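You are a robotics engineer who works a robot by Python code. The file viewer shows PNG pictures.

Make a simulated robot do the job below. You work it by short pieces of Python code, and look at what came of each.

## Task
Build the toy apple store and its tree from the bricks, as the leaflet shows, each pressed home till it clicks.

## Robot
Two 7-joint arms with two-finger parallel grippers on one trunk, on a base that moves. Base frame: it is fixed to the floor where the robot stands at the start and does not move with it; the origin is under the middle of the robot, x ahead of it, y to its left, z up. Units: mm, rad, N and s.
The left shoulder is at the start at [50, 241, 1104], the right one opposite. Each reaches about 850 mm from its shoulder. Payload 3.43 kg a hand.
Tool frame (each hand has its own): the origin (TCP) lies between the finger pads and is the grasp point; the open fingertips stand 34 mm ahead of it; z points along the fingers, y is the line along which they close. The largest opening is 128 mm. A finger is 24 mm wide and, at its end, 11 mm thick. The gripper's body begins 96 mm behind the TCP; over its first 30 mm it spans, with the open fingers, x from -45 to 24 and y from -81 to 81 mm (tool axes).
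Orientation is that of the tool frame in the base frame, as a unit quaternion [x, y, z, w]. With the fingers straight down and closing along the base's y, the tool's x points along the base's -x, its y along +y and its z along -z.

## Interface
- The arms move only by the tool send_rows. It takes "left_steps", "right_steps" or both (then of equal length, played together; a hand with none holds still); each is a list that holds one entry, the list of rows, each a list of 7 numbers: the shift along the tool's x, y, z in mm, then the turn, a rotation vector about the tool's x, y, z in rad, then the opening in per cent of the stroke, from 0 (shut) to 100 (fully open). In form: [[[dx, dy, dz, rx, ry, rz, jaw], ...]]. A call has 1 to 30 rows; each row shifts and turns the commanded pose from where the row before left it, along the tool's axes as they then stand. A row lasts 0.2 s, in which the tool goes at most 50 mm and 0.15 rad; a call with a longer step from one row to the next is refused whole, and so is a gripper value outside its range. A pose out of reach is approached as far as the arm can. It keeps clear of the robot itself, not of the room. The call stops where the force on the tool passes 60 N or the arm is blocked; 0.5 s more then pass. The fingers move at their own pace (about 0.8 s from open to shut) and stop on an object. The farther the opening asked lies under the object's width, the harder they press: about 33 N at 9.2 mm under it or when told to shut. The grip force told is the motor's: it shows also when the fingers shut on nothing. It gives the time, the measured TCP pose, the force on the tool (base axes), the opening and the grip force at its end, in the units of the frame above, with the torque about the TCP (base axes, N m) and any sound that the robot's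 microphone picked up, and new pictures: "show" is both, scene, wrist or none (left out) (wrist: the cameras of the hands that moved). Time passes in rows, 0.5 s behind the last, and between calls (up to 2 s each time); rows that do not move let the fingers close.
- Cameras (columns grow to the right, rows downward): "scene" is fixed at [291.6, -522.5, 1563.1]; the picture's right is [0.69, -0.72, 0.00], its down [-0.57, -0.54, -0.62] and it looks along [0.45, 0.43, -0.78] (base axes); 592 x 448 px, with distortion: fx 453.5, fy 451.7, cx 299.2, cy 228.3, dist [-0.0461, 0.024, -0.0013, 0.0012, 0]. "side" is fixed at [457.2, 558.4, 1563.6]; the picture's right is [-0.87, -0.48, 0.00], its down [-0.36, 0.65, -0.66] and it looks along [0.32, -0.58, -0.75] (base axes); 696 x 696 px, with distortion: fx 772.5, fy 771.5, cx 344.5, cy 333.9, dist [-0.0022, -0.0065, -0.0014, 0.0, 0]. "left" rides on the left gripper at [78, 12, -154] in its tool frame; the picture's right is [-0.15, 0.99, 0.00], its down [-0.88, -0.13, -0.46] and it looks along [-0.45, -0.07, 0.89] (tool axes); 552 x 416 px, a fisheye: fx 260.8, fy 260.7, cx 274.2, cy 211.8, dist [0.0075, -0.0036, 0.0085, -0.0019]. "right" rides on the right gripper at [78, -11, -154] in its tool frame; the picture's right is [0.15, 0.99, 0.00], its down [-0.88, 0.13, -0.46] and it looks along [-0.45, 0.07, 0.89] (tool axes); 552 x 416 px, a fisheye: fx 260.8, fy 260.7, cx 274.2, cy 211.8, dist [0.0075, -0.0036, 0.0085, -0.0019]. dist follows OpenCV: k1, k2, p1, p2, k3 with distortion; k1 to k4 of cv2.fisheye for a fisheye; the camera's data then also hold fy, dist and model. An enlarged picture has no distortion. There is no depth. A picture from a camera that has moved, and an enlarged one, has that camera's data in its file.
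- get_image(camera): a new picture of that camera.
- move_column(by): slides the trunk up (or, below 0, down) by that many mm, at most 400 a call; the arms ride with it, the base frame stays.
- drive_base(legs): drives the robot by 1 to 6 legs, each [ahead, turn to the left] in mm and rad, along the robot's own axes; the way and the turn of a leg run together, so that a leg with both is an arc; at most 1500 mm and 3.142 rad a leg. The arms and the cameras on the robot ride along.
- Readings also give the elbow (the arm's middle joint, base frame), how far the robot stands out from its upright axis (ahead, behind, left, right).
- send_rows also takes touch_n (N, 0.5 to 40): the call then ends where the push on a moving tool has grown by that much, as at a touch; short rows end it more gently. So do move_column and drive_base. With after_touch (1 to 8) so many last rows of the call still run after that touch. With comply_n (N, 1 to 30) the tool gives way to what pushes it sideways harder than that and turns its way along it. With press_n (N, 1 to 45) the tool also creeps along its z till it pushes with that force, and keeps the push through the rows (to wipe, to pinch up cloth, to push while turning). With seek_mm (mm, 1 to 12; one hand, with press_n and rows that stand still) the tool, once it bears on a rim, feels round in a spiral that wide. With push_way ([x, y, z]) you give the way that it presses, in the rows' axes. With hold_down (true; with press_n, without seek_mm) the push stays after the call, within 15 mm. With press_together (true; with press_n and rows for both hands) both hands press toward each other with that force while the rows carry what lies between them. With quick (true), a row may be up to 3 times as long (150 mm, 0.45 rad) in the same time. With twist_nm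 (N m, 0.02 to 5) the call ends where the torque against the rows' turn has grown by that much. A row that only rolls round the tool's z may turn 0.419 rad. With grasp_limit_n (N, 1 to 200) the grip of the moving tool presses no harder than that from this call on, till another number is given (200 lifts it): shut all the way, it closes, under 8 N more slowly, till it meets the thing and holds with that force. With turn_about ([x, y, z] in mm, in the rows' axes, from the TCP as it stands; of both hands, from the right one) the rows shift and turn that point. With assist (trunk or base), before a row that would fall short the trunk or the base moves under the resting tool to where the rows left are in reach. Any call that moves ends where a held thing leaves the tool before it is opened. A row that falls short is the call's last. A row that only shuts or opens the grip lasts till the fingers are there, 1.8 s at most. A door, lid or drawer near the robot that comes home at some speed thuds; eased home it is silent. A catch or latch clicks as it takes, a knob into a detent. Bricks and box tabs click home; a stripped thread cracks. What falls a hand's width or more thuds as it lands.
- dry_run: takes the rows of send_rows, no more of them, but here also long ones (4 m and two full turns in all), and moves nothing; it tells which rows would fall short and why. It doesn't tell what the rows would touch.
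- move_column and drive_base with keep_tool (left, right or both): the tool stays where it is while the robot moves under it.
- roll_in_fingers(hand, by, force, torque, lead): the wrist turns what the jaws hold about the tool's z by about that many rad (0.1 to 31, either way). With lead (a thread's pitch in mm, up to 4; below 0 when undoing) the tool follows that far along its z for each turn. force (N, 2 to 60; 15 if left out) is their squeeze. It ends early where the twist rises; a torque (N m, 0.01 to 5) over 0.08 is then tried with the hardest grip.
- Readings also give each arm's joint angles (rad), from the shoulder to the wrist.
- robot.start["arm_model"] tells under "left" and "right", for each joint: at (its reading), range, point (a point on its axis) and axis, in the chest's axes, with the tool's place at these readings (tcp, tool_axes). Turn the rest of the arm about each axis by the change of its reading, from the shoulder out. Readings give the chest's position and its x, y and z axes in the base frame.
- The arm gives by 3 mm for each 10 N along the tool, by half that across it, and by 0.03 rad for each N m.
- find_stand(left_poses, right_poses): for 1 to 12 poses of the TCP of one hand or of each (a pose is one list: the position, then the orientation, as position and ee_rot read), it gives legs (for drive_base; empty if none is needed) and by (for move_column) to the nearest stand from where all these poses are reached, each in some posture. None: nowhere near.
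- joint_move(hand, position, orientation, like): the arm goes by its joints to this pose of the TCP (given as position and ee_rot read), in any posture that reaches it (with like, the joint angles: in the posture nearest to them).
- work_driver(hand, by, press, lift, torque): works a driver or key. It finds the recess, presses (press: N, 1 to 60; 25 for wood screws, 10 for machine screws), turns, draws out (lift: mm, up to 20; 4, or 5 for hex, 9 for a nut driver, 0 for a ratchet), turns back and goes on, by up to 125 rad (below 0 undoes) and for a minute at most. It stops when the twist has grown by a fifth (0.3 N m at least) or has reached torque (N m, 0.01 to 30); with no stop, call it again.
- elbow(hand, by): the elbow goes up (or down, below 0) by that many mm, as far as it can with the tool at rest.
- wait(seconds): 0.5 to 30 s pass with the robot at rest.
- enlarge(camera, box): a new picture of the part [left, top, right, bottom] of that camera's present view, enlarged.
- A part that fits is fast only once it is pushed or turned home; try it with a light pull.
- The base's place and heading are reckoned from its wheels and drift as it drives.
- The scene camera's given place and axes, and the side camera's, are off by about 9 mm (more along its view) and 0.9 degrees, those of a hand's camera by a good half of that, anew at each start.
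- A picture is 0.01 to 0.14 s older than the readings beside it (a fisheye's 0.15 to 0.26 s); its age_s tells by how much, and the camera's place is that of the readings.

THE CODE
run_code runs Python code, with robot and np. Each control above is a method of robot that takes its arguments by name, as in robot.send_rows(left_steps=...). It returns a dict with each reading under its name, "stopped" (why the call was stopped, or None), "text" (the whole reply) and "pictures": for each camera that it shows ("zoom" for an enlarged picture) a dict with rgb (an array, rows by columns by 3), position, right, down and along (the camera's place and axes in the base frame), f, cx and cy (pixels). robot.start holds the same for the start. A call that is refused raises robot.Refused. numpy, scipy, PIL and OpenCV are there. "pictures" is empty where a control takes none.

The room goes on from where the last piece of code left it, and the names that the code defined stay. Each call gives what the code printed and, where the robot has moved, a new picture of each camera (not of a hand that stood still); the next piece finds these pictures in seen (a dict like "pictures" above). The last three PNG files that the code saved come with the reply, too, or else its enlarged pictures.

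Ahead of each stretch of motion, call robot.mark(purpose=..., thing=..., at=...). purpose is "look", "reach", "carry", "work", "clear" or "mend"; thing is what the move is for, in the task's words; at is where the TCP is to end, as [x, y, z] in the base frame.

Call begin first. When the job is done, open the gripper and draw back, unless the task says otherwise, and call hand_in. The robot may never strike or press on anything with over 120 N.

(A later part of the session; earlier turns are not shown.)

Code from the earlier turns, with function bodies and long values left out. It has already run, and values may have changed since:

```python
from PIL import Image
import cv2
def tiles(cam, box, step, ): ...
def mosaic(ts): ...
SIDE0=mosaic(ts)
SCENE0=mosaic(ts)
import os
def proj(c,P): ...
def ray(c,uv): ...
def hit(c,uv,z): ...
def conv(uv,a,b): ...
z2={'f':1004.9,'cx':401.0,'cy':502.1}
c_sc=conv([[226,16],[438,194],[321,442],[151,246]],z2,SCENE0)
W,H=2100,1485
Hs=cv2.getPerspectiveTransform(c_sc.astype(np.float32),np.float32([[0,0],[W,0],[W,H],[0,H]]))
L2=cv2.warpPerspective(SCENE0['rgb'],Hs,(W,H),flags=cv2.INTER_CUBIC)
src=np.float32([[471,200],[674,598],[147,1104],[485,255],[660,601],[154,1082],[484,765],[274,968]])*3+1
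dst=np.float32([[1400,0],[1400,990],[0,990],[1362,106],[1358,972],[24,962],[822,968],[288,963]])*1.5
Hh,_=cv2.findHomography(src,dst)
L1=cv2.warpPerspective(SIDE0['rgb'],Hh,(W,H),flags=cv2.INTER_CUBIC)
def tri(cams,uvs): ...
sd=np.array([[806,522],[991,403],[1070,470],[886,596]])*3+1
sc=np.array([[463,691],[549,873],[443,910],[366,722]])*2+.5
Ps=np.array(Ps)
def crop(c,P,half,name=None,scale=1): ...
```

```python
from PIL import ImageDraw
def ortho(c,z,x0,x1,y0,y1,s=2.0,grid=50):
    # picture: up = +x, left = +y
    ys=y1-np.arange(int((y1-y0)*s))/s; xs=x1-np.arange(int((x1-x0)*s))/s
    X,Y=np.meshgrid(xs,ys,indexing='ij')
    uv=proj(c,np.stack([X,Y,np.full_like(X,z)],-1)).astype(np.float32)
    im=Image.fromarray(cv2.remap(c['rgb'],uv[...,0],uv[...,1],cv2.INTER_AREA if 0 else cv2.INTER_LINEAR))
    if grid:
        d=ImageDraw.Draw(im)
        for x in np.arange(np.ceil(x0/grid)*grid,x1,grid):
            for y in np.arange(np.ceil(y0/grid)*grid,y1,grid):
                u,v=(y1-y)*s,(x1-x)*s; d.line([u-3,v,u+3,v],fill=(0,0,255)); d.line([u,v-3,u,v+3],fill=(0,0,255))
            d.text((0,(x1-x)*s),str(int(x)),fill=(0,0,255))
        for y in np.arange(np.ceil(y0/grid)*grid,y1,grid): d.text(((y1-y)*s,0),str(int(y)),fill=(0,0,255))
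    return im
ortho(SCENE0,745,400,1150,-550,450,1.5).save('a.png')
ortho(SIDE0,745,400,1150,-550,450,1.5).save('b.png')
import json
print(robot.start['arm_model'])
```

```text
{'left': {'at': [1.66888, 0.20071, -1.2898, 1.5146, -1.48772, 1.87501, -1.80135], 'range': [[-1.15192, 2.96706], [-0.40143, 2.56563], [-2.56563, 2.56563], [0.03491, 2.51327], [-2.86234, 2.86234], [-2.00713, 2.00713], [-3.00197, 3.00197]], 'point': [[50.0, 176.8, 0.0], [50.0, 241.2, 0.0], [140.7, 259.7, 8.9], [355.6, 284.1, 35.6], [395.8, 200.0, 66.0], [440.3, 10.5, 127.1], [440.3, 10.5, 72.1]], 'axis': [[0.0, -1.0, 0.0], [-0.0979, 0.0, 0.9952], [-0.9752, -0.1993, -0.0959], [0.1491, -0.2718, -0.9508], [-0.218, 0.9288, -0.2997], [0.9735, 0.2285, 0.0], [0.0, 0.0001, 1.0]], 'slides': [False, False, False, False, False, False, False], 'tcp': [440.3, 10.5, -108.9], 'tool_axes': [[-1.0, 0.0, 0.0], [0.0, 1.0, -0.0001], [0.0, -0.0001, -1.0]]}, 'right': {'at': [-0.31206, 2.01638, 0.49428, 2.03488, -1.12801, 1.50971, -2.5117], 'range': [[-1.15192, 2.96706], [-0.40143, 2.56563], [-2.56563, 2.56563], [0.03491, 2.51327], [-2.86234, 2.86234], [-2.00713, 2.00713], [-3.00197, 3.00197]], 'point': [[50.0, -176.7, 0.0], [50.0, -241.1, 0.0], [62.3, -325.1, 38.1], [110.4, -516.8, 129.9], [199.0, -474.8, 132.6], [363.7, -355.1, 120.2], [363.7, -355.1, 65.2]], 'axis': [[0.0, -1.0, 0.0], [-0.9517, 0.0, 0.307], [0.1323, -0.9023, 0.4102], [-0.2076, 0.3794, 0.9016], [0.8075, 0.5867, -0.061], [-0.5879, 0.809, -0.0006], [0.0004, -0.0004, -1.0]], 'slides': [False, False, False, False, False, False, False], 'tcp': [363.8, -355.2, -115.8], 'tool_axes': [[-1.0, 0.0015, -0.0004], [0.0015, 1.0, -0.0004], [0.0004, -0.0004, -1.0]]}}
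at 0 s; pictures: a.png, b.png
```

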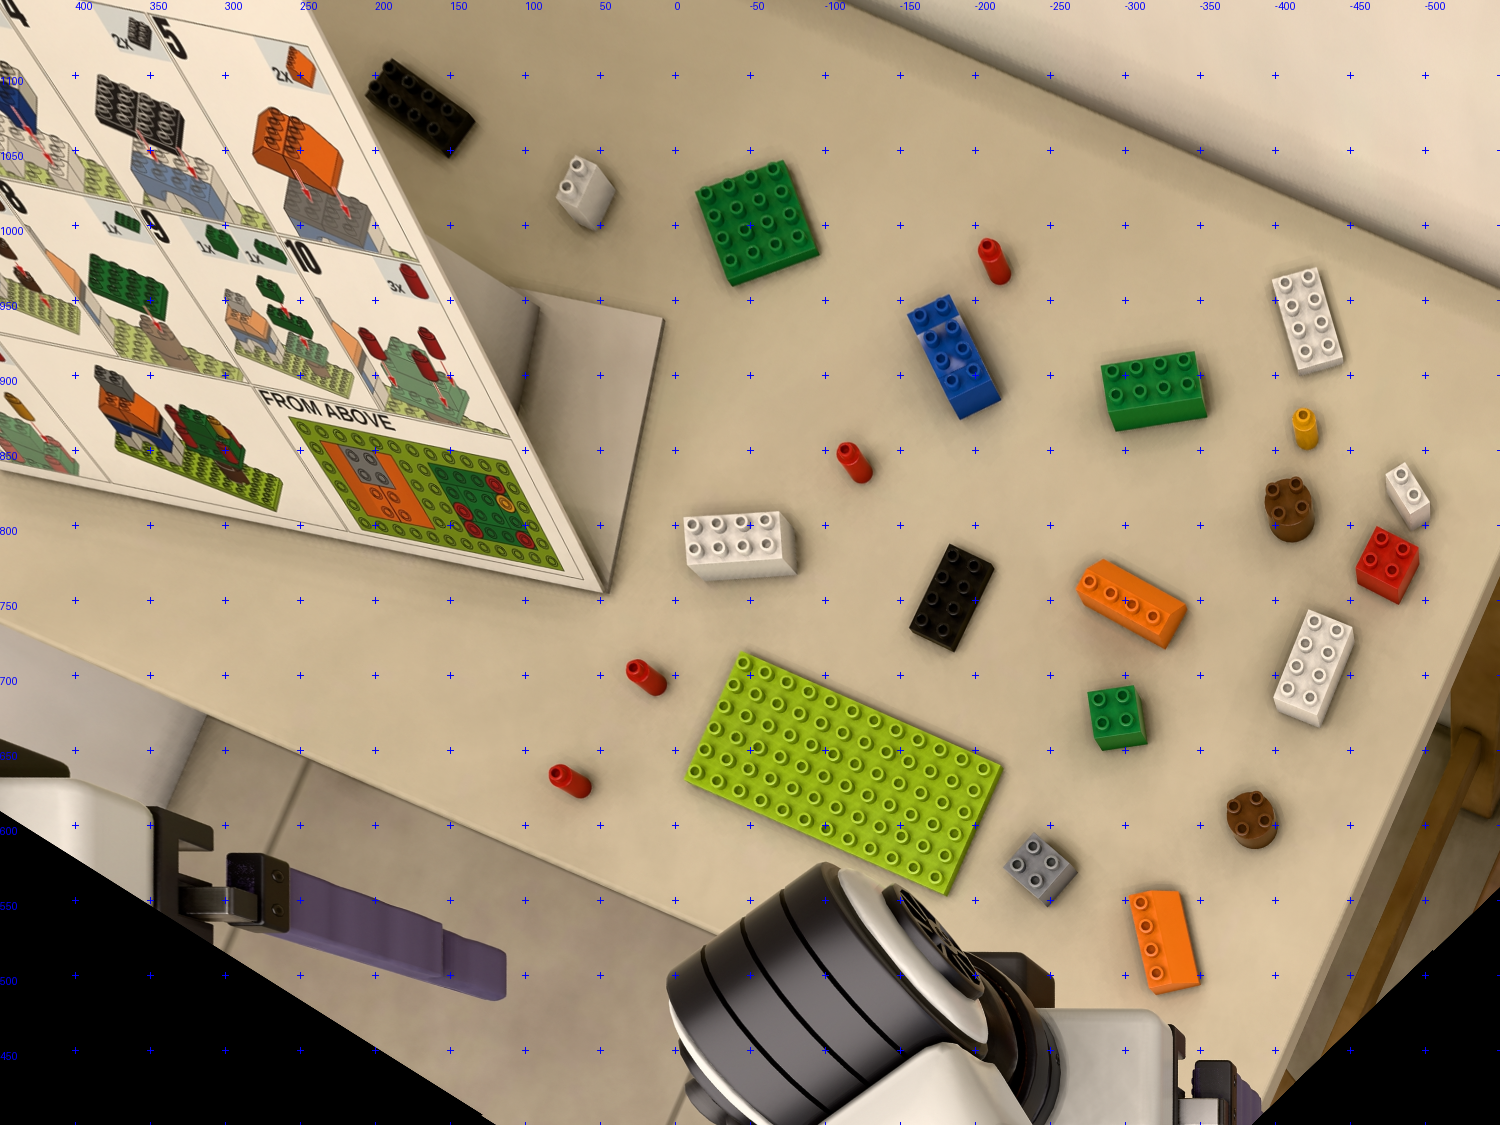

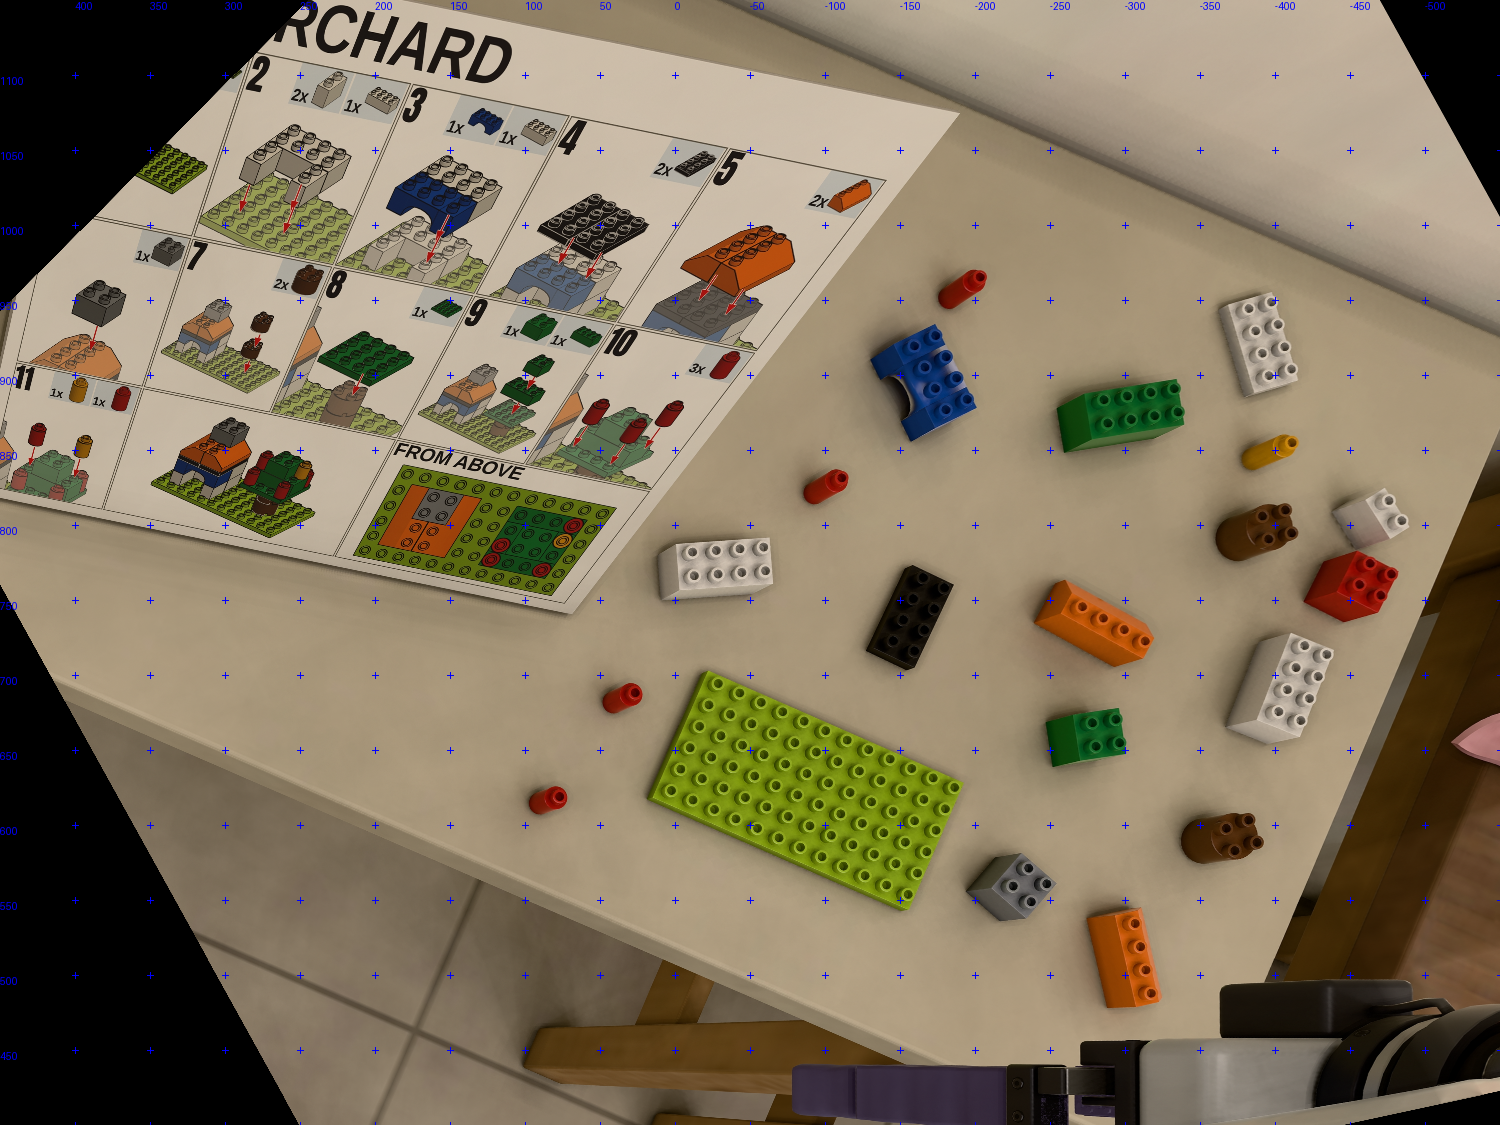

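```python
lib=r'''
import numpy as np, cv2
from PIL import Image, ImageDraw
from scipy.spatial.transform import Rotation as Rot
from scipy.optimize import least_squares
from scipy.ndimage import map_coordinates, gaussian_filter
DIM=dict(gap=0.1,sr=4.7,ir=3.0,sh=4.6,H=19.2,P=6.4)
def Rz(a): 
    c,s=np.cos(a),np.sin(a); return np.array([[c,-s,0],[s,c,0],[0,0,1.]])
def studs_of(kind,nx,ny):
    xs=(np.arange(nx)-(nx-1)/2)*16; ys=(np.arange(ny)-(ny-1)/2)*16
    if kind=='slope': ys=ys[1:]     # studs on +y side
    return [(x,y) for x in xs for y in ys]
def prims(kind,nx,ny,D=None):
    D=D or DIM
    h=D['P'] if kind=='plate' else D['H']
    a,b=nx*8-D['gap'],ny*8-D['gap']
    out=[]
    if kind=='round': out.append(('cyl',(0,0),a,0,h))
    else:
        pl=[((1,0,0),a),((-1,0,0),a),((0,1,0),b),((0,-1,0),b),((0,0,1),h),((0,0,-1),0)]
        if kind=='slope':
            lo=D.get('lo',6.0); y0=D.get('y0',0.0)
            n=np.array([0,-(h-lo),b+y0]); n=n/np.linalg.norm(n); pl.append((tuple(n),n@[0,y0,h]))
        out.append(('poly',np.array([p[0] for p in pl],float),np.array([p[1] for p in pl],float)))
    for s in studs_of(kind,nx,ny): out.append(('cyl',s,D['sr'],h,h+D['sh']))
    return out
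def seg(p,q,sp=2.0,m=1.2):
    p=np.array(p,float);q=np.array(q,float);L=np.linalg.norm(q-p)
    n=max(2,int(round(round(L)/sp))); t=np.linspace(m/L,1-m/L,n)[:,None]
    return p+(q-p)*t, np.tile((q-p)/L,(n,1))
def circ(c,r,z,n):
    a=np.arange(n)*2*np.pi/n
    return np.stack([c[0]+r*np.cos(a),c[1]+r*np.sin(a),np.full(n,z)],-1),np.stack([-np.sin(a),np.cos(a),0*a],-1)
def edges(kind,nx,ny,camloc,D=None):
    """sample points, tangents, class (0 top edge,1 vertical,2 bottom,3 stud outer,4 stud inner,5 stud silhouette)"""
    D=D or DIM
    h=D['P'] if kind=='plate' else D['H']
    a,b=nx*8-D['gap'],ny*8-D['gap']
    E=[]
    def sil(c,r,z0,z1,cl,sp,m):
        d=np.array(camloc[:2])-c; d=d/np.linalg.norm(d); n=np.array([-d[1],d[0]])
        for s in (1,-1):
            q=np.array(c)+s*r*n; E.append((*seg([*q,z0],[*q,z1],sp,m),cl))
    if kind=='round':
        E.append((*circ((0,0),a,h,24*nx),0)); E.append((*circ((0,0),a,0,24*nx),2)); sil((0,0),a,0,h,1,1.5,1.5)
    elif kind=='slope':
        lo=D.get('lo',6.0); y0=D.get('y0',0.0)
        pr=[(-b,0),(b,0),(b,h),(y0,h),(-b,lo)]
        for i,(y,z) in enumerate(pr):
            E.append((*seg([-a,y,z],[a,y,z]),2 if z==0 else (0 if i==2 else 6)))
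            y2,z2=pr[(i+1)%5]
            for s in (-a,a): E.append((*seg([s,y,z],[s,y2,z2]),[2,1,0,6,1][i]))
    else:
        C=[(-a,-b),(a,-b),(a,b),(-a,b)]
        for i in range(4):
            p,q=C[i],C[(i+1)%4]
            E.append((*seg([*p,h],[*q,h]),0))
            if not(kind=='arch' and i%2==0): E.append((*seg([*p,0],[*q,0]),2))
            E.append((*seg([*p,0],[*p,h]),1))
    for s in studs_of(kind,nx,ny):
        E.append((*circ(s,D['sr'],h+D['sh'],12),3)); E.append((*circ(s,D['ir'],h+D['sh'],12),4))
    return np.vstack([e[0] for e in E]),np.vstack([e[1] for e in E]),np.concatenate([np.full(len(e[0]),e[2]) for e in E])
def blocked(P,C,pr,eps=0.25):
    """is the segment P->C blocked by one of the primitives (shrunk by eps)"""
    d=C-P; d=d/np.linalg.norm(d,axis=1,keepdims=True)
    out=np.zeros(len(P),bool)
    with np.errstate(all='ignore'):
      for p in pr:
        if p[0]=='poly':
            N,o=p[1],p[2]-eps
            den=d@N.T; num=o-P@N.T; t=num/den
            t0=np.where(den<0,t,-1e9).max(1); t1=np.where(den>0,t,1e9).min(1)
            out|=(t1>np.maximum(t0,0))
        else:
            _,c,r,z0,z1=p; r=r-eps
            q=P[:,:2]-c; A=(d[:,:2]**2).sum(1); B=(q*d[:,:2]).sum(1); Cc=(q*q).sum(1)-r*r
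            disc=B*B-A*Cc; s=np.sqrt(np.maximum(disc,0))
            ta=(z0+eps-P[:,2])/d[:,2]; tb=(z1-eps-P[:,2])/d[:,2]
            t0=np.maximum((-B-s)/A,np.minimum(ta,tb)); t1=np.minimum((-B+s)/A,np.maximum(ta,tb))
            out|=(disc>0)&(t1>np.maximum(t0,0))
    return out
def camR(c): return np.stack([c['right'],c['down'],c['along']],1)
def withpose(c,R,t):
    d=dict(c); d['position']=np.array(t,float); d['right'],d['down'],d['along']=R[:,0],R[:,1],R[:,2]; return d
def orthon(R):
    U,_,V=np.linalg.svd(R); return U@V
def adjust(c,x):
    return withpose(c,Rot.from_rotvec(x[3:6]).as_matrix()@orthon(camR(c)),c['position']+x[:3])
def proj(c,P):
    P=np.asarray(P,float)-c['position']
    z=P@c['along']; x=P@c['right']; y=P@c['down']
    if c.get('model') and 'fish' in str(c.get('model')):
        r=np.hypot(x,y)+1e-12; th=np.arctan2(r,z); k=c['dist']
        td=th*(1+k[0]*th**2+k[1]*th**4+k[2]*th**6+k[3]*th**8)
        return np.stack([c['cx']+c['f']*td*x/r,c['cy']+c['fy']*td*y/r],-1)
    x=x/z;y=y/z
    if c.get('dist') is not None:
        k1,k2,p1,p2,k3=c['dist']; r2=x*x+y*y; g=1+k1*r2+k2*r2**2+k3*r2**3
        x,y=x*g+2*p1*x*y+p2*(r2+2*x*x), y*g+p1*(r2+2*y*y)+2*p2*x*y
    return np.stack([c['cx']+c['f']*x,c['cy']+c.get('fy',c['f'])*y],-1)
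def ray(c,uv):
    uv=np.asarray(uv,float)
    d=c['along']+((uv[...,0:1]-c['cx'])/c['f'])*c['right']+((uv[...,1:2]-c['cy'])/c['f'])*c['down']
    return d/np.linalg.norm(d,axis=-1,keepdims=True)
def hit(c,uv,z):
    d=ray(c,uv); return c['position']+d*((z-c['position'][2])/d[...,2:3])
def prep(c,sig=0.8):
    if '_g' not in c: c['_g']=cv2.GaussianBlur(np.sqrt(c['rgb'].astype(np.float32)+4)*16,(0,0),sig)
    return c['_g']
def search(c,uv,nrm,rng,thr=2.0):
    g=prep(c); st=0.5; s=np.arange(-rng-1,rng+1.01,st)
    tg=np.stack([-nrm[:,1],nrm[:,0]],-1)
    acc=0
    for o in (-1,0,1):
        q=(uv[:,None]+s[None,:,None]*nrm[:,None]+o*tg[:,None]).astype(np.float32)
        acc=acc+np.stack([map_coordinates(g[...,k],[q[...,1],q[...,0]],order=1,mode='nearest') for k in range(3)],-1)/3
    G=np.linalg.norm(acc[:,2:]-acc[:,:-2],axis=-1)/(2*st); ss=s[1:-1]
    pk=np.zeros_like(G); pk[:,1:-1]=(G[:,1:-1]>=G[:,2:])&(G[:,1:-1]>G[:,:-2])
    sc=np.sqrt(G)*pk*np.exp(-0.5*(ss/(0.7*rng))**2)
    i=np.clip(sc.argmax(1),1,len(ss)-2); k=np.arange(len(uv))
    # centroid round the peak
    w=np.maximum(G-0.6*G[k,i][:,None],0)*(np.abs(ss[None]-ss[i][:,None])<=1.6)
    off=(w*ss).sum(1)/np.maximum(w.sum(1),1e-9)
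    H,W=g.shape[:2]
    ok=(G[k,i]>thr)&(sc.max(1)>0)&(uv[:,0]>3)&(uv[:,1]>3)&(uv[:,0]<W-4)&(uv[:,1]<H-4)
    return off,ok,G[k,i]
def visible(c,b,R,t,occ=(),D=None):
    cl=R.T@(c['position']-t)
    P,T,K=edges(*b,cl,D)
    v=~blocked(P,cl,prims(*b,D),0.08)
    Pw=P@R.T+t
    for pr,Ro,to in occ:
        v&=~blocked((Pw-to)@Ro,Ro.T@(c['position']-to),pr,-0.4 if pr[0][0]=='poly' and len(pr)==1 else 0.08)
    return v,cl
def observe(c,b,R,t,rng_mm,occ=(),D=None,classes=(0,1,3,4),thr=2.0):
    v,cl=visible(c,b,R,t,occ,D)
    P,T,K=edges(*b,cl,D); idx=np.where(v&np.isin(K,classes))[0]
    if len(idx)==0: return None
    Pw=P[idx]@R.T+t; uv=proj(c,Pw); tg=proj(c,Pw+0.1*T[idx]@R.T)-uv
    tg/=np.linalg.norm(tg,axis=1,keepdims=True); n=np.stack([-tg[:,1],tg[:,0]],-1)
    mmpx=np.linalg.norm(t-c['position'])/c['f']
    off,ok,G=search(c,uv,n,max(1.5,rng_mm/mmpx),thr)
    return dict(idx=idx[ok],P=P[idx][ok],uv=(uv+off[:,None]*n)[ok],n=n[ok],cl=cl,mmpx=mmpx,K=K[idx][ok],G=G[ok],tot=len(idx))
def resid(c,o,R,t,P=None):
    P=o['P'] if P is None else P
    return ((proj(c,P@R.T+t)-o['uv'])*o['n']).sum(1)*o['mmpx']
def overlay(c,items,half=None,size=500,occ=(),ctr=None,D=None):
    ctr=np.mean([t for _,_,t in items],0)+[0,0,8] if ctr is None else ctr
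    mmpx=np.linalg.norm(ctr-c['position'])/c['f']
    hp=(half or 45)/mmpx; u,v=proj(c,ctr); s=size/(2*hp)
    M=np.array([[s,0,-(u-hp)*s],[0,s,-(v-hp)*s]])
    im=cv2.warpAffine(c['rgb'],M,(size,size),flags=cv2.INTER_CUBIC)
    for b,R,t in items:
        vis,cl=visible(c,b,R,t,occ,D); P,T,K=edges(*b,cl,D)
        uv=(proj(c,P[vis]@R.T+t)-[u-hp,v-hp])*s
        for q in uv:
            if np.all(np.abs(q)<1e4): cv2.circle(im,(int(q[0]*16),int(q[1]*16)),14,(0,255,255) if im[...,2].mean()<250 else (255,0,255),-1,cv2.LINE_AA,4)
    return im
def sheet(ims,cols,name):
    h=max(i.shape[0] for i in ims); w=max(i.shape[1] for i in ims); rows=-(-len(ims)//cols)
    S=np.zeros((rows*h,cols*w,3),np.uint8)
    for k,i in enumerate(ims): S[k//cols*h:k//cols*h+i.shape[0],k%cols*w:k%cols*w+i.shape[1]]=i
    Image.fromarray(S).save(name)
'''
open('lib.py','w').write(lib); exec(lib)
# rough stud picks in the orthophotos (px -> mm): scene picture, side picture
def o2w(u,v): return np.array([1150-v/1.5,450-u/1.5,745.])
# name: (model, [two studs scene], [two studs side] or None, local coords of the two studs)
init={
'base':(('plate',12,6),[(743,662),(934,877)],[(718,683),(908,893)],[(-88,40),(88,-40)]),
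'w24a':(('brick',4,2),[(692,524),(766,544)],[(692,552),(764,571)],[(-24,8),(24,-8)]),
'w24b':(('brick',4,2),[(1314,621),(1309,697)],[(1304,645),(1300,720)],[(-24,-8),(24,8)]),
'w12a':(('brick',2,1),[(1401,474),(1413,494)],[(1388,500),(1401,520)],[(-8,0),(8,0)]),
'w12b':(('brick',2,1),[(577,164),(567,186)],None,[(-8,0),(8,0)]),
'arch':(('arch',4,2),[(919,314),(973,370)],[(913,345),(967,400)],[(-24,-8),(24,8)]),
'bk1':(('plate',4,2),[(953,555),(943,629)],[(922,577),(912,651)],[(-24,-8),(24,8)]),
'bk2':(('plate',4,2),[(388,67),(434,129)],None,[(-24,8),(24,-8)]),
'or1':(('slope',4,2),[(1089,580),(1153,616)],[(1081,606),(1144,641)],[(24,8),(-24,8)]),
'or2':(('slope',4,2),[(1141,902),(1156,973)],[(1135,923),(1151,993)],[(24,8),(-24,8)]),
'grey':(('brick',2,2),[(1033,846),(1036,880)],[(1028,868),(1031,901)],[(-8,8),(8,-8)]),
'br1':(('round',2,2),[(1272,488),(1302,506)],[(1262,515),(1291,533)],[(-8,8),(8,-8)]),
'br2':(('round',2,2),[(1233,807),(1264,820)],[(1226,828),(1257,842)],[(-8,8),(8,-8)]),
'g44':(('plate',4,4),[(706,192),(797,236)],None,[(-24,24),(24,-24)]),
'g24':(('brick',4,2),[(1112,370),(1186,383)],[(1104,400),(1177,412)],[(-24,8),(24,-8)]),
'g22':(('brick',2,2),[(1098,699),(1126,719)],[(1091,722),(1119,742)],[(-8,8),(8,-8)]),
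'r1':(('round',1,1),[(557,773)],[(559,796)],[(0,0)]),
'r2':(('round',1,1),[(633,667)],[(634,692)],[(0,0)]),
'r3':(('round',1,1),[(846,450)],[(840,479)],[(0,0)]),
'r4':(('round',1,1),[(987,245)],[(979,277)],[(0,0)]),
'yel':(('round',1,1),[(1303,415)],[(1291,443)],[(0,0)]),
'wpl':(('plate',4,2),[(1285,282),(1328,345)],[(1247,308),(1291,370)],[(-24,-8),(24,8)]),
'red22':(('brick',2,2),[(1381,538),(1392,569)],[(1369,563),(1380,594)],[(-8,8),(8,-8)]),
}
names=list(init)
obs=[]
for k,(b,a,s,loc) in init.items():
    for c,ci,pp in ((SCENE0,0,a),(SIDE0,1,s)):
        if pp is None: continue
        for q,l in zip(pp,loc):
            obs.append((names.index(k),ci,proj(c,o2w(*q)),np.array([*l,(6.4 if b[0]=='plate' else 19.2)+4.6])))
x0=[]
for k,(b,a,s,loc) in init.items():
    A=np.array([o2w(*q)[:2] for q in a]); Lc=np.array(loc,float)
    yaw=0 if len(a)==1 else np.arctan2(*(A[1]-A[0])[::-1])-np.arctan2(*(Lc[1]-Lc[0])[::-1])
    x0+=[*A.mean(0),yaw]
x0=np.array([0]*12+[722]+x0,float)
def fun(x):
    cs=[adjust(SCENE0,x[:6]),adjust(SIDE0,x[6:12])]; r=[]
    for bi,ci,uv,l in obs:
        p=x[13+3*bi:16+3*bi]; r.append((proj(cs[ci],Rz(p[2])@l+[p[0],p[1],x[12]])-uv)/3)
    r.append(x[:12]/np.array([6,6,6,.01,.01,.01]*2)); r.append((x[15::3]-x0[15::3])*0.1)
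    return np.concatenate(r)
s=least_squares(fun,x0,loss='soft_l1',x_scale='jac'); X=s.x
print(X[:13].round(4)); rr=np.linalg.norm(s.fun[:2*len(obs)].reshape(-1,2),axis=1)*3
print([(names[o[0]],o[1],round(e,1)) for o,e in zip(obs,rr) if e>4], np.median(rr))
for i,k in enumerate(names): print(k,X[13+3*i:15+3*i].round(1),np.degrees(X[15+3*i]).round(1))
```

```text
[-1.075800e+00  1.637000e-01 -2.435900e+00 -4.600000e-03  3.200000e-03
  1.800000e-03  1.075900e+00 -1.638000e-01  2.435800e+00 -1.000000e-03
 -7.500000e-03  1.500000e-03  7.189486e+02]
[] 0.7452181344873614
base [ 636.8 -107.8] -113.6
w24a [786.8 -41.4] -86.2
w24b [ 705.8 -427.5] 158.0
w12a [ 822.3 -490.7] -148.6
w12b [1023.8   62.6] 155.6
arch [ 914.8 -184.8] -154.3
bk1 [ 756.3 -180.3] 153.9
bk2 [1086.2  179.6] -125.0
or1 [ 752.6 -304.5] -299.2
or2 [ 522.  -327.1] -347.8
grey [ 569.6 -243.4] -130.1
br1 [ 812.9 -411.1] -76.3
br2 [ 603.  -385.8] -68.7
g44 [1009.8  -48.7] -70.6
g24 [ 892.4 -319.7] -80.8
g22 [ 672.2 -294.8] -80.7
r1 [628.5  72.8] -0.0
r2 [698.6  22.2] 0.0
r3 [ 842.9 -117.6] -0.0
r4 [ 979.5 -211.6] 0.0
yel [ 867.6 -421.5] 0.0
wpl [ 945.3 -422.1] -163.7
red22 [ 776.1 -477.1] -115.6
at 0 s; pictures: none, as the robot has not moved
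```

```python
MOD={k:v[0] for k,v in init.items()}
def poseX(X,i): p=X[13+3*i:16+3*i]; return Rz(p[2]),np.array([p[0],p[1],X[12]])
prep(SCENE0);prep(SIDE0)
dk=['gap','sr','ir','sh','H','P','lo','y0']
DIM.update(lo=6.0,y0=0.0)
for it,rng in enumerate([1.2,0.8,0.6]):
    cs=[adjust(SCENE0,X[:6]),adjust(SIDE0,X[6:12])]
    O=[]
    for i,k in enumerate(names):
        for ci in (0,1):
            if ci==1 and init[k][2] is None: continue
            o=observe(cs[ci],MOD[k],*poseX(X,i),rng,classes=(0,1,2,3,4,6))
            O.append((i,ci,o))
    # linear derivative of the points by the dimensions
    for i,ci,o in O:
        o['dP']=[]
        for d in dk:
            D=dict(DIM); D[d]+=1e-3
            o['dP'].append((edges(*MOD[names[i]],o['cl'],D)[0][o['idx']]-o['P'])/1e-3)
        o['dP']=np.array(o['dP'])
    def fun(x):
        cs=[adjust(SCENE0,x[:6]),adjust(SIDE0,x[6:12])]; dd=x[-len(dk):]
        r=[resid(cs[ci],o,*poseX(x,i),o['P']+np.tensordot(dd,o['dP'],1))/0.1 for i,ci,o in O]
        r.append(x[:12]/np.array([6,6,6,.01,.01,.01]*2)); r.append((x[15:-len(dk):3]-X[15::3])*1); r.append(dd*0.1)
        return np.concatenate(r)
    s=least_squares(fun,np.r_[X,np.zeros(len(dk))],loss='soft_l1',x_scale='jac',max_nfev=25)
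    X=s.x[:-len(dk)]
    for d,v in zip(dk,s.x[-len(dk):]): DIM[d]+=v
    print(X[:13].round(4),{k:round(v,2) for k,v in DIM.items()},np.median(np.abs(s.fun))*0.1)
cs=[adjust(SCENE0,X[:6]),adjust(SIDE0,X[6:12])]
sheet([overlay(cs[ci],[(MOD[k],*poseX(X,names.index(k)))],half=42,size=400) for ci in (0,1) for k in ['w24a','or1','br1','arch','bk1','r1','w12a','g22']],4,'a.png')
```

```text
[-1.66870e+00  1.11130e+00 -3.48640e+00 -5.90000e-03 -2.00000e-04
  2.30000e-03  1.60640e+00 -1.06310e+00  3.46220e+00 -9.00000e-04
 -7.10000e-03  3.30000e-03  7.21046e+02] {'gap': np.float64(0.29), 'sr': np.float64(4.58), 'ir': np.float64(2.9), 'sh': np.float64(4.26), 'H': np.float64(18.73), 'P': np.float64(5.98), 'lo': np.float64(6.49), 'y0': np.float64(-0.04)} 0.0687673883424464
[-1.664700e+00  1.506900e+00 -3.710700e+00 -6.300000e-03 -6.000000e-04
  2.200000e-03  1.639600e+00 -1.462800e+00  3.647100e+00 -6.000000e-04
 -7.300000e-03  3.500000e-03  7.211674e+02] {'gap': np.float64(0.3), 'sr': np.float64(4.6), 'ir': np.float64(2.92), 'sh': np.float64(4.25), 'H': np.float64(18.65), 'P': np.float64(5.9), 'lo': np.float64(6.66), 'y0': np.float64(-0.11)} 0.0609538753501222
[-1.673100e+00  1.502600e+00 -3.723100e+00 -6.400000e-03 -7.000000e-04
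  2.200000e-03  1.645500e+00 -1.483700e+00  3.687900e+00 -6.000000e-04
 -7.300000e-03  3.500000e-03  7.211609e+02] {'gap': np.float64(0.29), 'sr': np.float64(4.6), 'ir': np.float64(2.92), 'sh': np.float64(4.25), 'H': np.float64(18.64), 'P': np.float64(5.9), 'lo': np.float64(6.66), 'y0': np.float64(-0.12)} 0.06081810563258279
at 0 s; pictures: a.png
```

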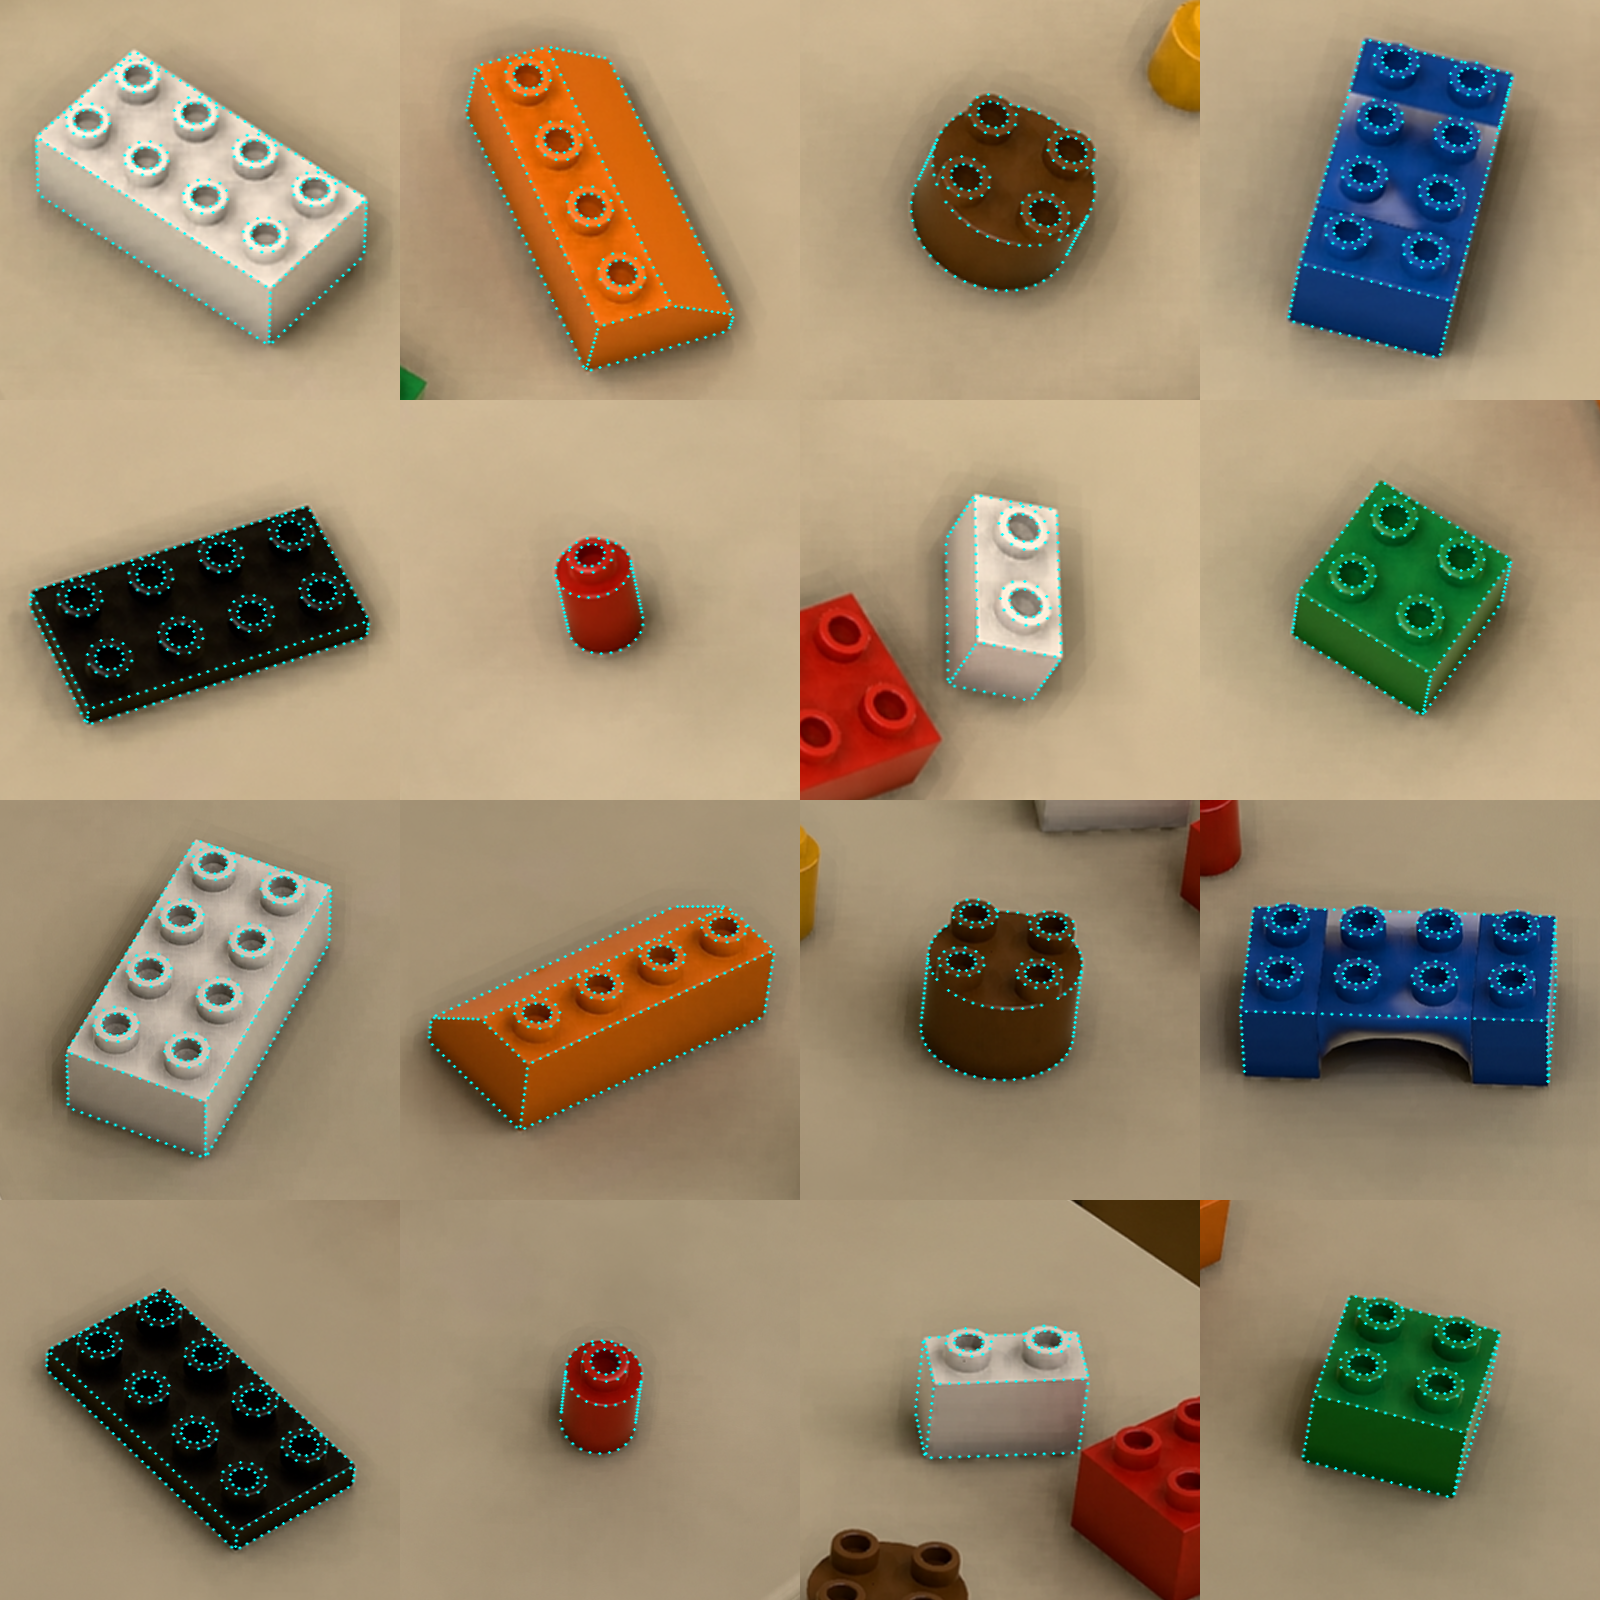

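```python
CX={'scene':X[:6].copy(),'side':X[6:12].copy()}
NOM={'scene':robot.start['pictures']['scene'],'side':robot.start['pictures']['side']}
print({k:v for k,v in NOM['scene'].items() if k!='rgb'})
print({k:v for k,v in robot.start['pictures']['left'].items() if k!='rgb'})
def zoom(cam,P,fac=6):
    W,H=(696,696) if cam=='side' else (592,448)
    c=adjust(NOM[cam],CX[cam]); u,v=proj(c,P); w,h=W/fac,H/fac
    l=float(np.clip(u-w/2,0,W-w)); t=float(np.clip(v-h/2,0,H-h))
    p=robot.enlarge(camera=cam,box=[l,t,l+w,t+h])['pictures']['zoom']
    p=dict(p); p['cam']=cam; p['raw']={k:p[k] for k in ('position','right','down','along')}
    return adjust(p,CX[cam])
def recal(p): 
    q=dict(p); q.update(p['raw']); return adjust(q,CX[p['cam']])
S0=robot.start
Z=[zoom('scene',[441,10.6-64,985]),zoom('side',[441,10.6+64,985]),zoom('scene',[441,10.6+64,985]),zoom('scene',[364,-355-64,990])]
def toolpose(r,h): return Rot.from_quat(r[h+'_ee_rot']).as_matrix(),np.array(r[h+'_position'],float)
ims=[]
for z in Z:
    im=z['rgb'].copy()
    for h in ('left','right'):
        R,t=toolpose(S0,h); w=S0[h+'_grip_width']/2
        for sg in (1,-1):
            for x in (-12,12):
                for y in (w,w+11):
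                    q=proj(z,R@[x,sg*y,34]+t); cv2.circle(im,(int(q[0]),int(q[1])),2,(0,255,255),-1)
    ims.append(im)
sheet(ims,2,'a.png')
for f in os.listdir('.'):
    if f.endswith('zoom.png'): os.remove(f)
```

```text
{'position': array([ 291.6, -522.5, 1563.1]), 'right': array([ 0.6939, -0.7201,  0.    ]), 'down': array([-0.5652, -0.5446, -0.6196]), 'along': array([ 0.4462,  0.4299, -0.7849]), 'f': 453.5, 'cx': 299.2, 'cy': 228.3, 'fy': 451.7, 'dist': array([-0.0461,  0.024 , -0.0013,  0.0012,  0.    ]), 'model': 'radial', 'age_s': 0.04}
{'position': array([ 362.7,   22.4, 1148.8]), 'right': array([1.454e-01, 9.893e-01, 1.000e-04]), 'down': array([ 0.8801, -0.1294,  0.4567]), 'along': array([ 0.4519, -0.0663, -0.8896]), 'f': 260.8, 'cx': 274.2, 'cy': 211.8, 'fy': 260.7, 'dist': array([ 0.0075, -0.0036,  0.0085, -0.0019]), 'model': 'fisheye', 'age_s': 0.202}
at 0 s; pictures: a.png
```

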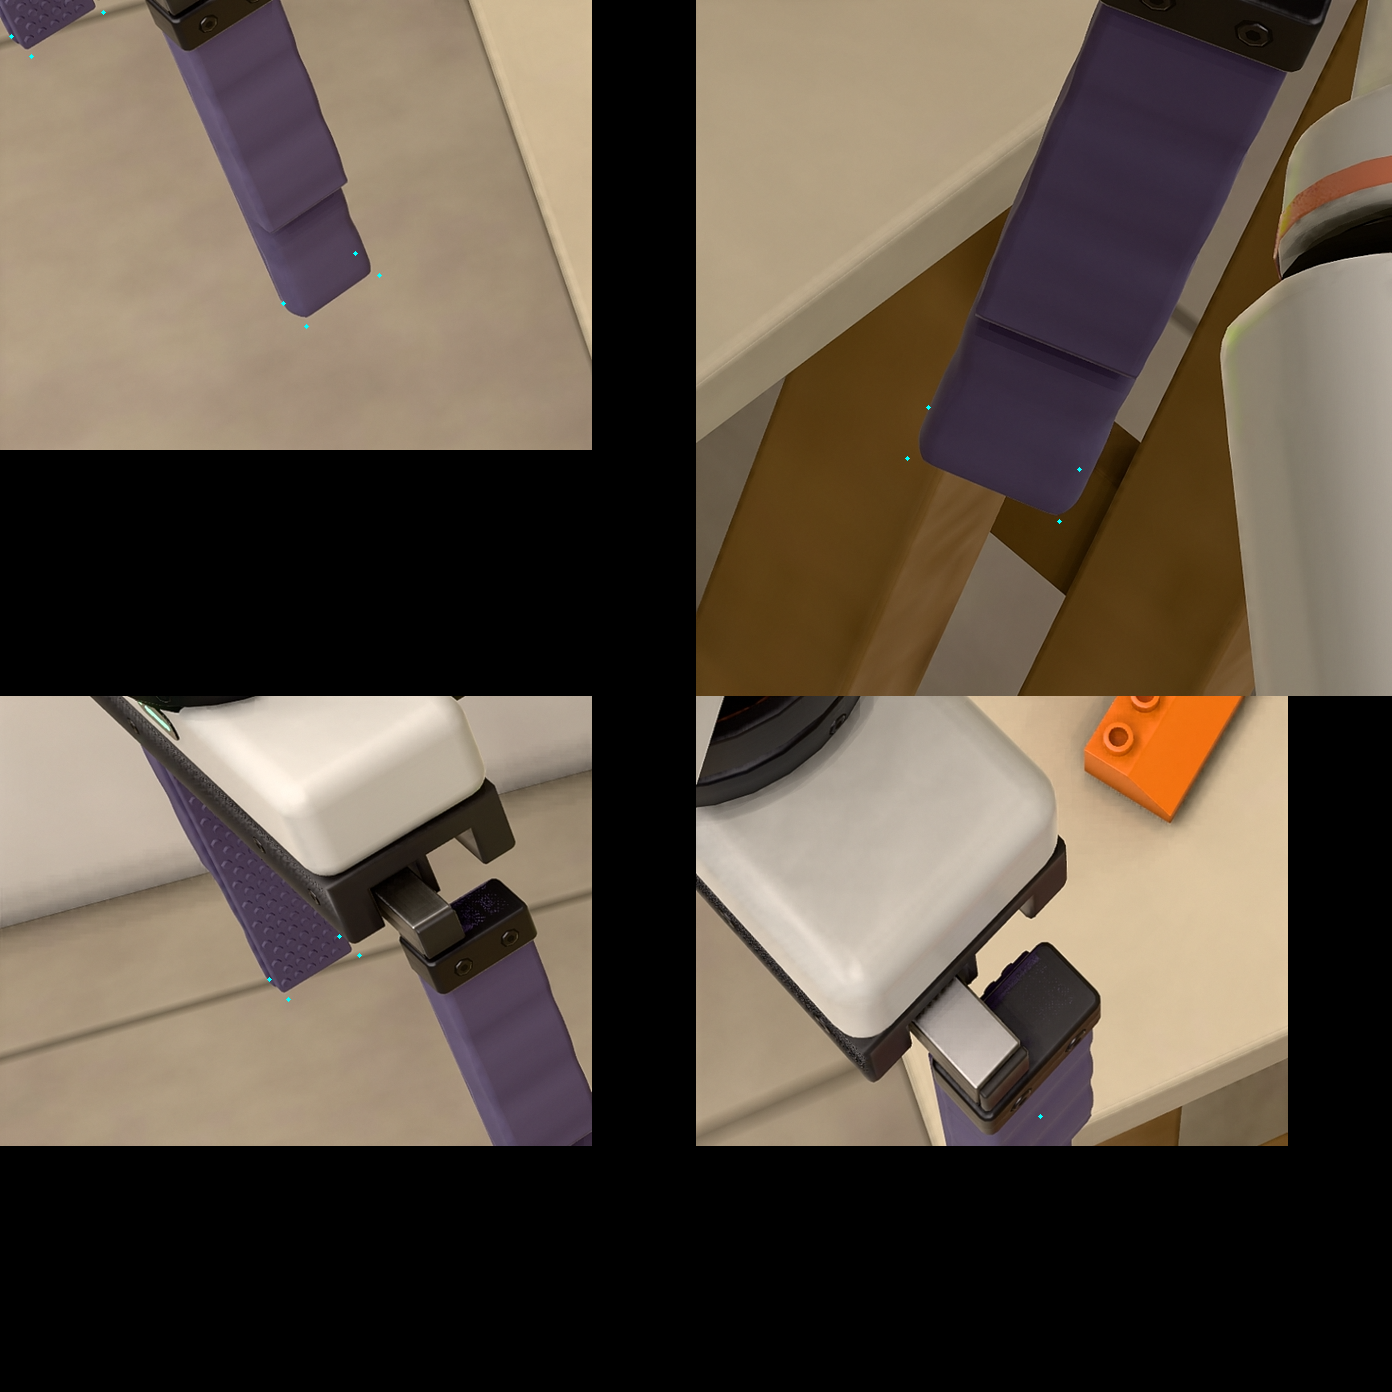

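```python
for i,k in enumerate(names): print(k,X[13+3*i:15+3*i].round(1),np.degrees(X[15+3*i]).round(1), end=' | ')
ZT=X[12]-0.28
SC=adjust(SCENE0,CX['scene']); SD=adjust(SIDE0,CX['side'])
TH=X[15]+np.pi/2; print('table dir',np.degrees(TH))
def tf(P): return (Rz(TH).T@np.array([P[0],P[1],P[2] if len(P)>2 else 0])).round(0)
for n,uv in dict(FL=(40,143),BL=(522,47),BR=(1285,966),F1=(268,818),R1=(530,1315),lfBR=(428,598),lfBL=(205,340),foot=(607,510),prop=(546,461)).items():
    P=hit(SC,np.array(uv)*2.,ZT); print(n,P.round(0),tf(P))
P,res=tri([SC,SD],[np.array([580,273])*2.,np.array([471,200])*3.+1]); print('TR',P.round(0),tf(P),res); LTR=P
LBR,res=tri([SC,SD],[np.array([427,598])*2.,np.array([674,598])*3.+1]); print(LBR.round(0),res)
LBL,res=tri([SC,SD],[np.array([205,340])*2.,np.array([147,1104])*3.+1]); print(LBL.round(0),res)
LTL=LTR+LBL-LBR; print(LTL.round(0),tf(LTL),proj(SC,LTL)/2)
for i,k in enumerate(names): print(k,tf(X[13+3*i:15+3*i])[:2],np.degrees(X[15+3*i]-TH).round(0), end=' | ')
from scipy.spatial.transform import Rotation as Rot
def Rdown(psi):
    # fingers down; psi=0: closing along base y (start pose), camera on the robot's side
    return Rz(psi)@np.diag([-1.,1,-1])
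def pose7(P,R): return [float(a) for a in P]+[float(a) for a in Rot.from_matrix(R).as_quat()]
print(robot.find_stand(left_poses=[pose7([1086,180,757],Rdown(np.radians(-35)))]))
```

```text
base [ 638.3 -108.2] -113.6 | w24a [788.6 -41.8] -85.8 | w24b [ 708.  -427.6] 158.4 | w12a [ 824.7 -490.6] -148.1 | w12b [1025.4   62.8] 154.7 | arch [ 916.8 -184.8] -153.8 | bk1 [ 758.1 -180.8] 154.6 | bk2 [1088.1  179.3] -125.4 | or1 [ 754.5 -304.6] -298.6 | or2 [ 524.3 -327.3] -347.3 | grey [ 571.5 -243.6] -130.9 | br1 [ 814.9 -410.8] -75.2 | br2 [ 605.4 -386.1] -69.6 | g44 [1011.8  -48.7] -69.7 | g24 [ 894.7 -319.5] -80.7 | g22 [ 674.2 -295.2] -81.3 | r1 [629.9  72.3] 28.4 | r2 [699.9  21.3] 29.9 | r3 [ 845.4 -117.9] -325.8 | r4 [ 981.5 -211.5] -10.2 | yel [ 870.3 -421.2] -11.6 | wpl [ 947.8 -421.9] -163.7 | red22 [ 778.2 -477. ] -116.7 | table dir -23.597123185999774
FL [934. 904. 721.] [ 494. 1202.  721.]
BL [1497.  660.  721.] [1108. 1204.  721.]
BR [ 946. -616.  721.] [1113. -186.  721.]
F1 [531. -19. 721.] [495. 195. 721.]
R1 [ 423. -396.  721.] [ 546. -194.  721.]
lfBR [764.  55. 721.] [678. 356. 721.]
lfBL [844. 469. 721.] [586. 767. 721.]
foot [948.  17. 721.] [862. 395. 721.]
prop [956. 100. 721.] [836. 475. 721.]
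TR [906.  24. 986.] [821. 385. 986.] [np.float64(0.5566501742226662), np.float64(0.5566501742228519)]
[760.  53. 725.] [np.float64(1.0220690359372486), np.float64(1.0220690359370044)]
[842. 465. 724.] [np.float64(0.1876378046569236), np.float64(0.18763780465663668)]
[988. 436. 985.] [731. 795. 985.] [301.99481346  40.0970312 ]
base [628. 156.] -90.0 | w24a [739. 277.] -62.0 | w24b [ 820. -108.] 182.0 | w12a [ 952. -119.] -125.0 | w12b [915. 468.] 178.0 | arch [914. 198.] -130.0 | bk1 [767. 138.] 178.0 | bk2 [925. 600.] -102.0 | or1 [813.  23.] -275.0 | or2 [611. -90.] -324.0 | grey [621.   6.] -107.0 | br1 [911. -50.] -52.0 | br2 [ 709. -111.] -46.0 | g44 [947. 360.] -46.0 | g24 [948.  65.] -57.0 | g22 [736.  -1.] -58.0 | r1 [548. 318.] 52.0 | r2 [633. 300.] 54.0 | r3 [822. 230.] -302.0 | r4 [984. 199.] 13.0 | yel [966. -38.] 12.0 | wpl [1037.   -7.] -140.0 | red22 [ 904. -126.] -93.0 | {'stopped': None, 'text': 'legs: [[0.0, 0.321], [474.3, 0.0], [0.0, -0.845]]\nby: -100.0', 'legs': [[0.0, 0.321], [474.3, 0.0], [0.0, -0.845]], 'by': -100.0, 'pictures': {}}
at 0 s; pictures: scene, side
```

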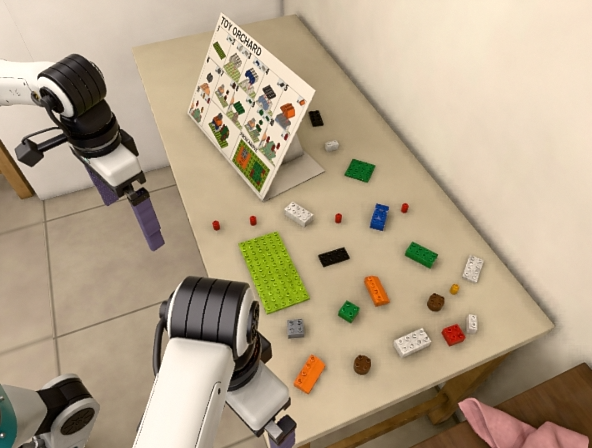

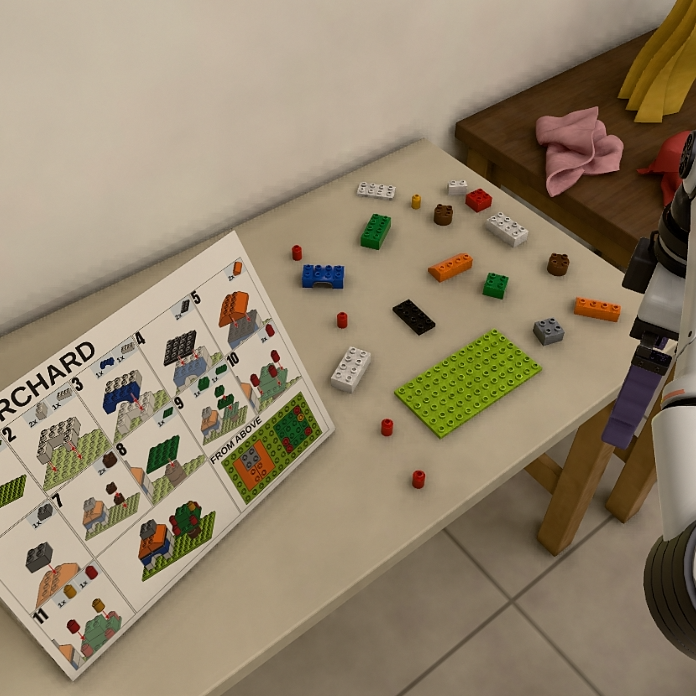

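```python
ims=[]
for cam,box in (('left',[100,0,450,200]),('right',[220,0,552,250]),('scene',[0,250,250,448]),('left',[250,100,552,330])):
    p=robot.enlarge(camera=cam,box=box)['pictures']['zoom']; ims.append(p['rgb']); print({k:v for k,v in p.items() if k!='rgb'})
    globals()['ZZ%d'%len(ims)]=p
sheet(ims,2,'a.png')
def clean():
    for f in os.listdir('.'):
        if f.endswith('zoom.png'): os.remove(f)
clean()
```

```text
{'position': array([ 362.7,   22.4, 1148.8]), 'right': array([1.454e-01, 9.893e-01, 1.000e-04]), 'down': array([ 0.8801, -0.1294,  0.4567]), 'along': array([ 0.4519, -0.0663, -0.8896]), 'f': 253.7, 'cx': 273.9, 'cy': 449.0, 'age_s': 0.202}
{'position': array([ 285.2, -367. , 1141.7]), 'right': array([-0.1454,  0.9893, -0.0013]), 'down': array([0.8802, 0.13  , 0.4563]), 'along': array([ 0.4517,  0.0651, -0.8899]), 'f': 228.3, 'cx': 62.2, 'cy': 489.5, 'age_s': 0.175}
{'position': array([ 291.6, -522.5, 1563.1]), 'right': array([ 0.6939, -0.7201,  0.    ]), 'down': array([-0.5652, -0.5446, -0.6196]), 'along': array([ 0.4462,  0.4299, -0.7849]), 'f': 998.8, 'cx': 679.3, 'cy': -48.1, 'age_s': 0.04}
{'position': array([ 362.7,   22.4, 1148.8]), 'right': array([1.454e-01, 9.893e-01, 1.000e-04]), 'down': array([ 0.8801, -0.1294,  0.4567]), 'along': array([ 0.4519, -0.0663, -0.8896]), 'f': 128.7, 'cx': 275.8, 'cy': 275.8, 'age_s': 0.202}
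at 0 s; pictures: a.png
```

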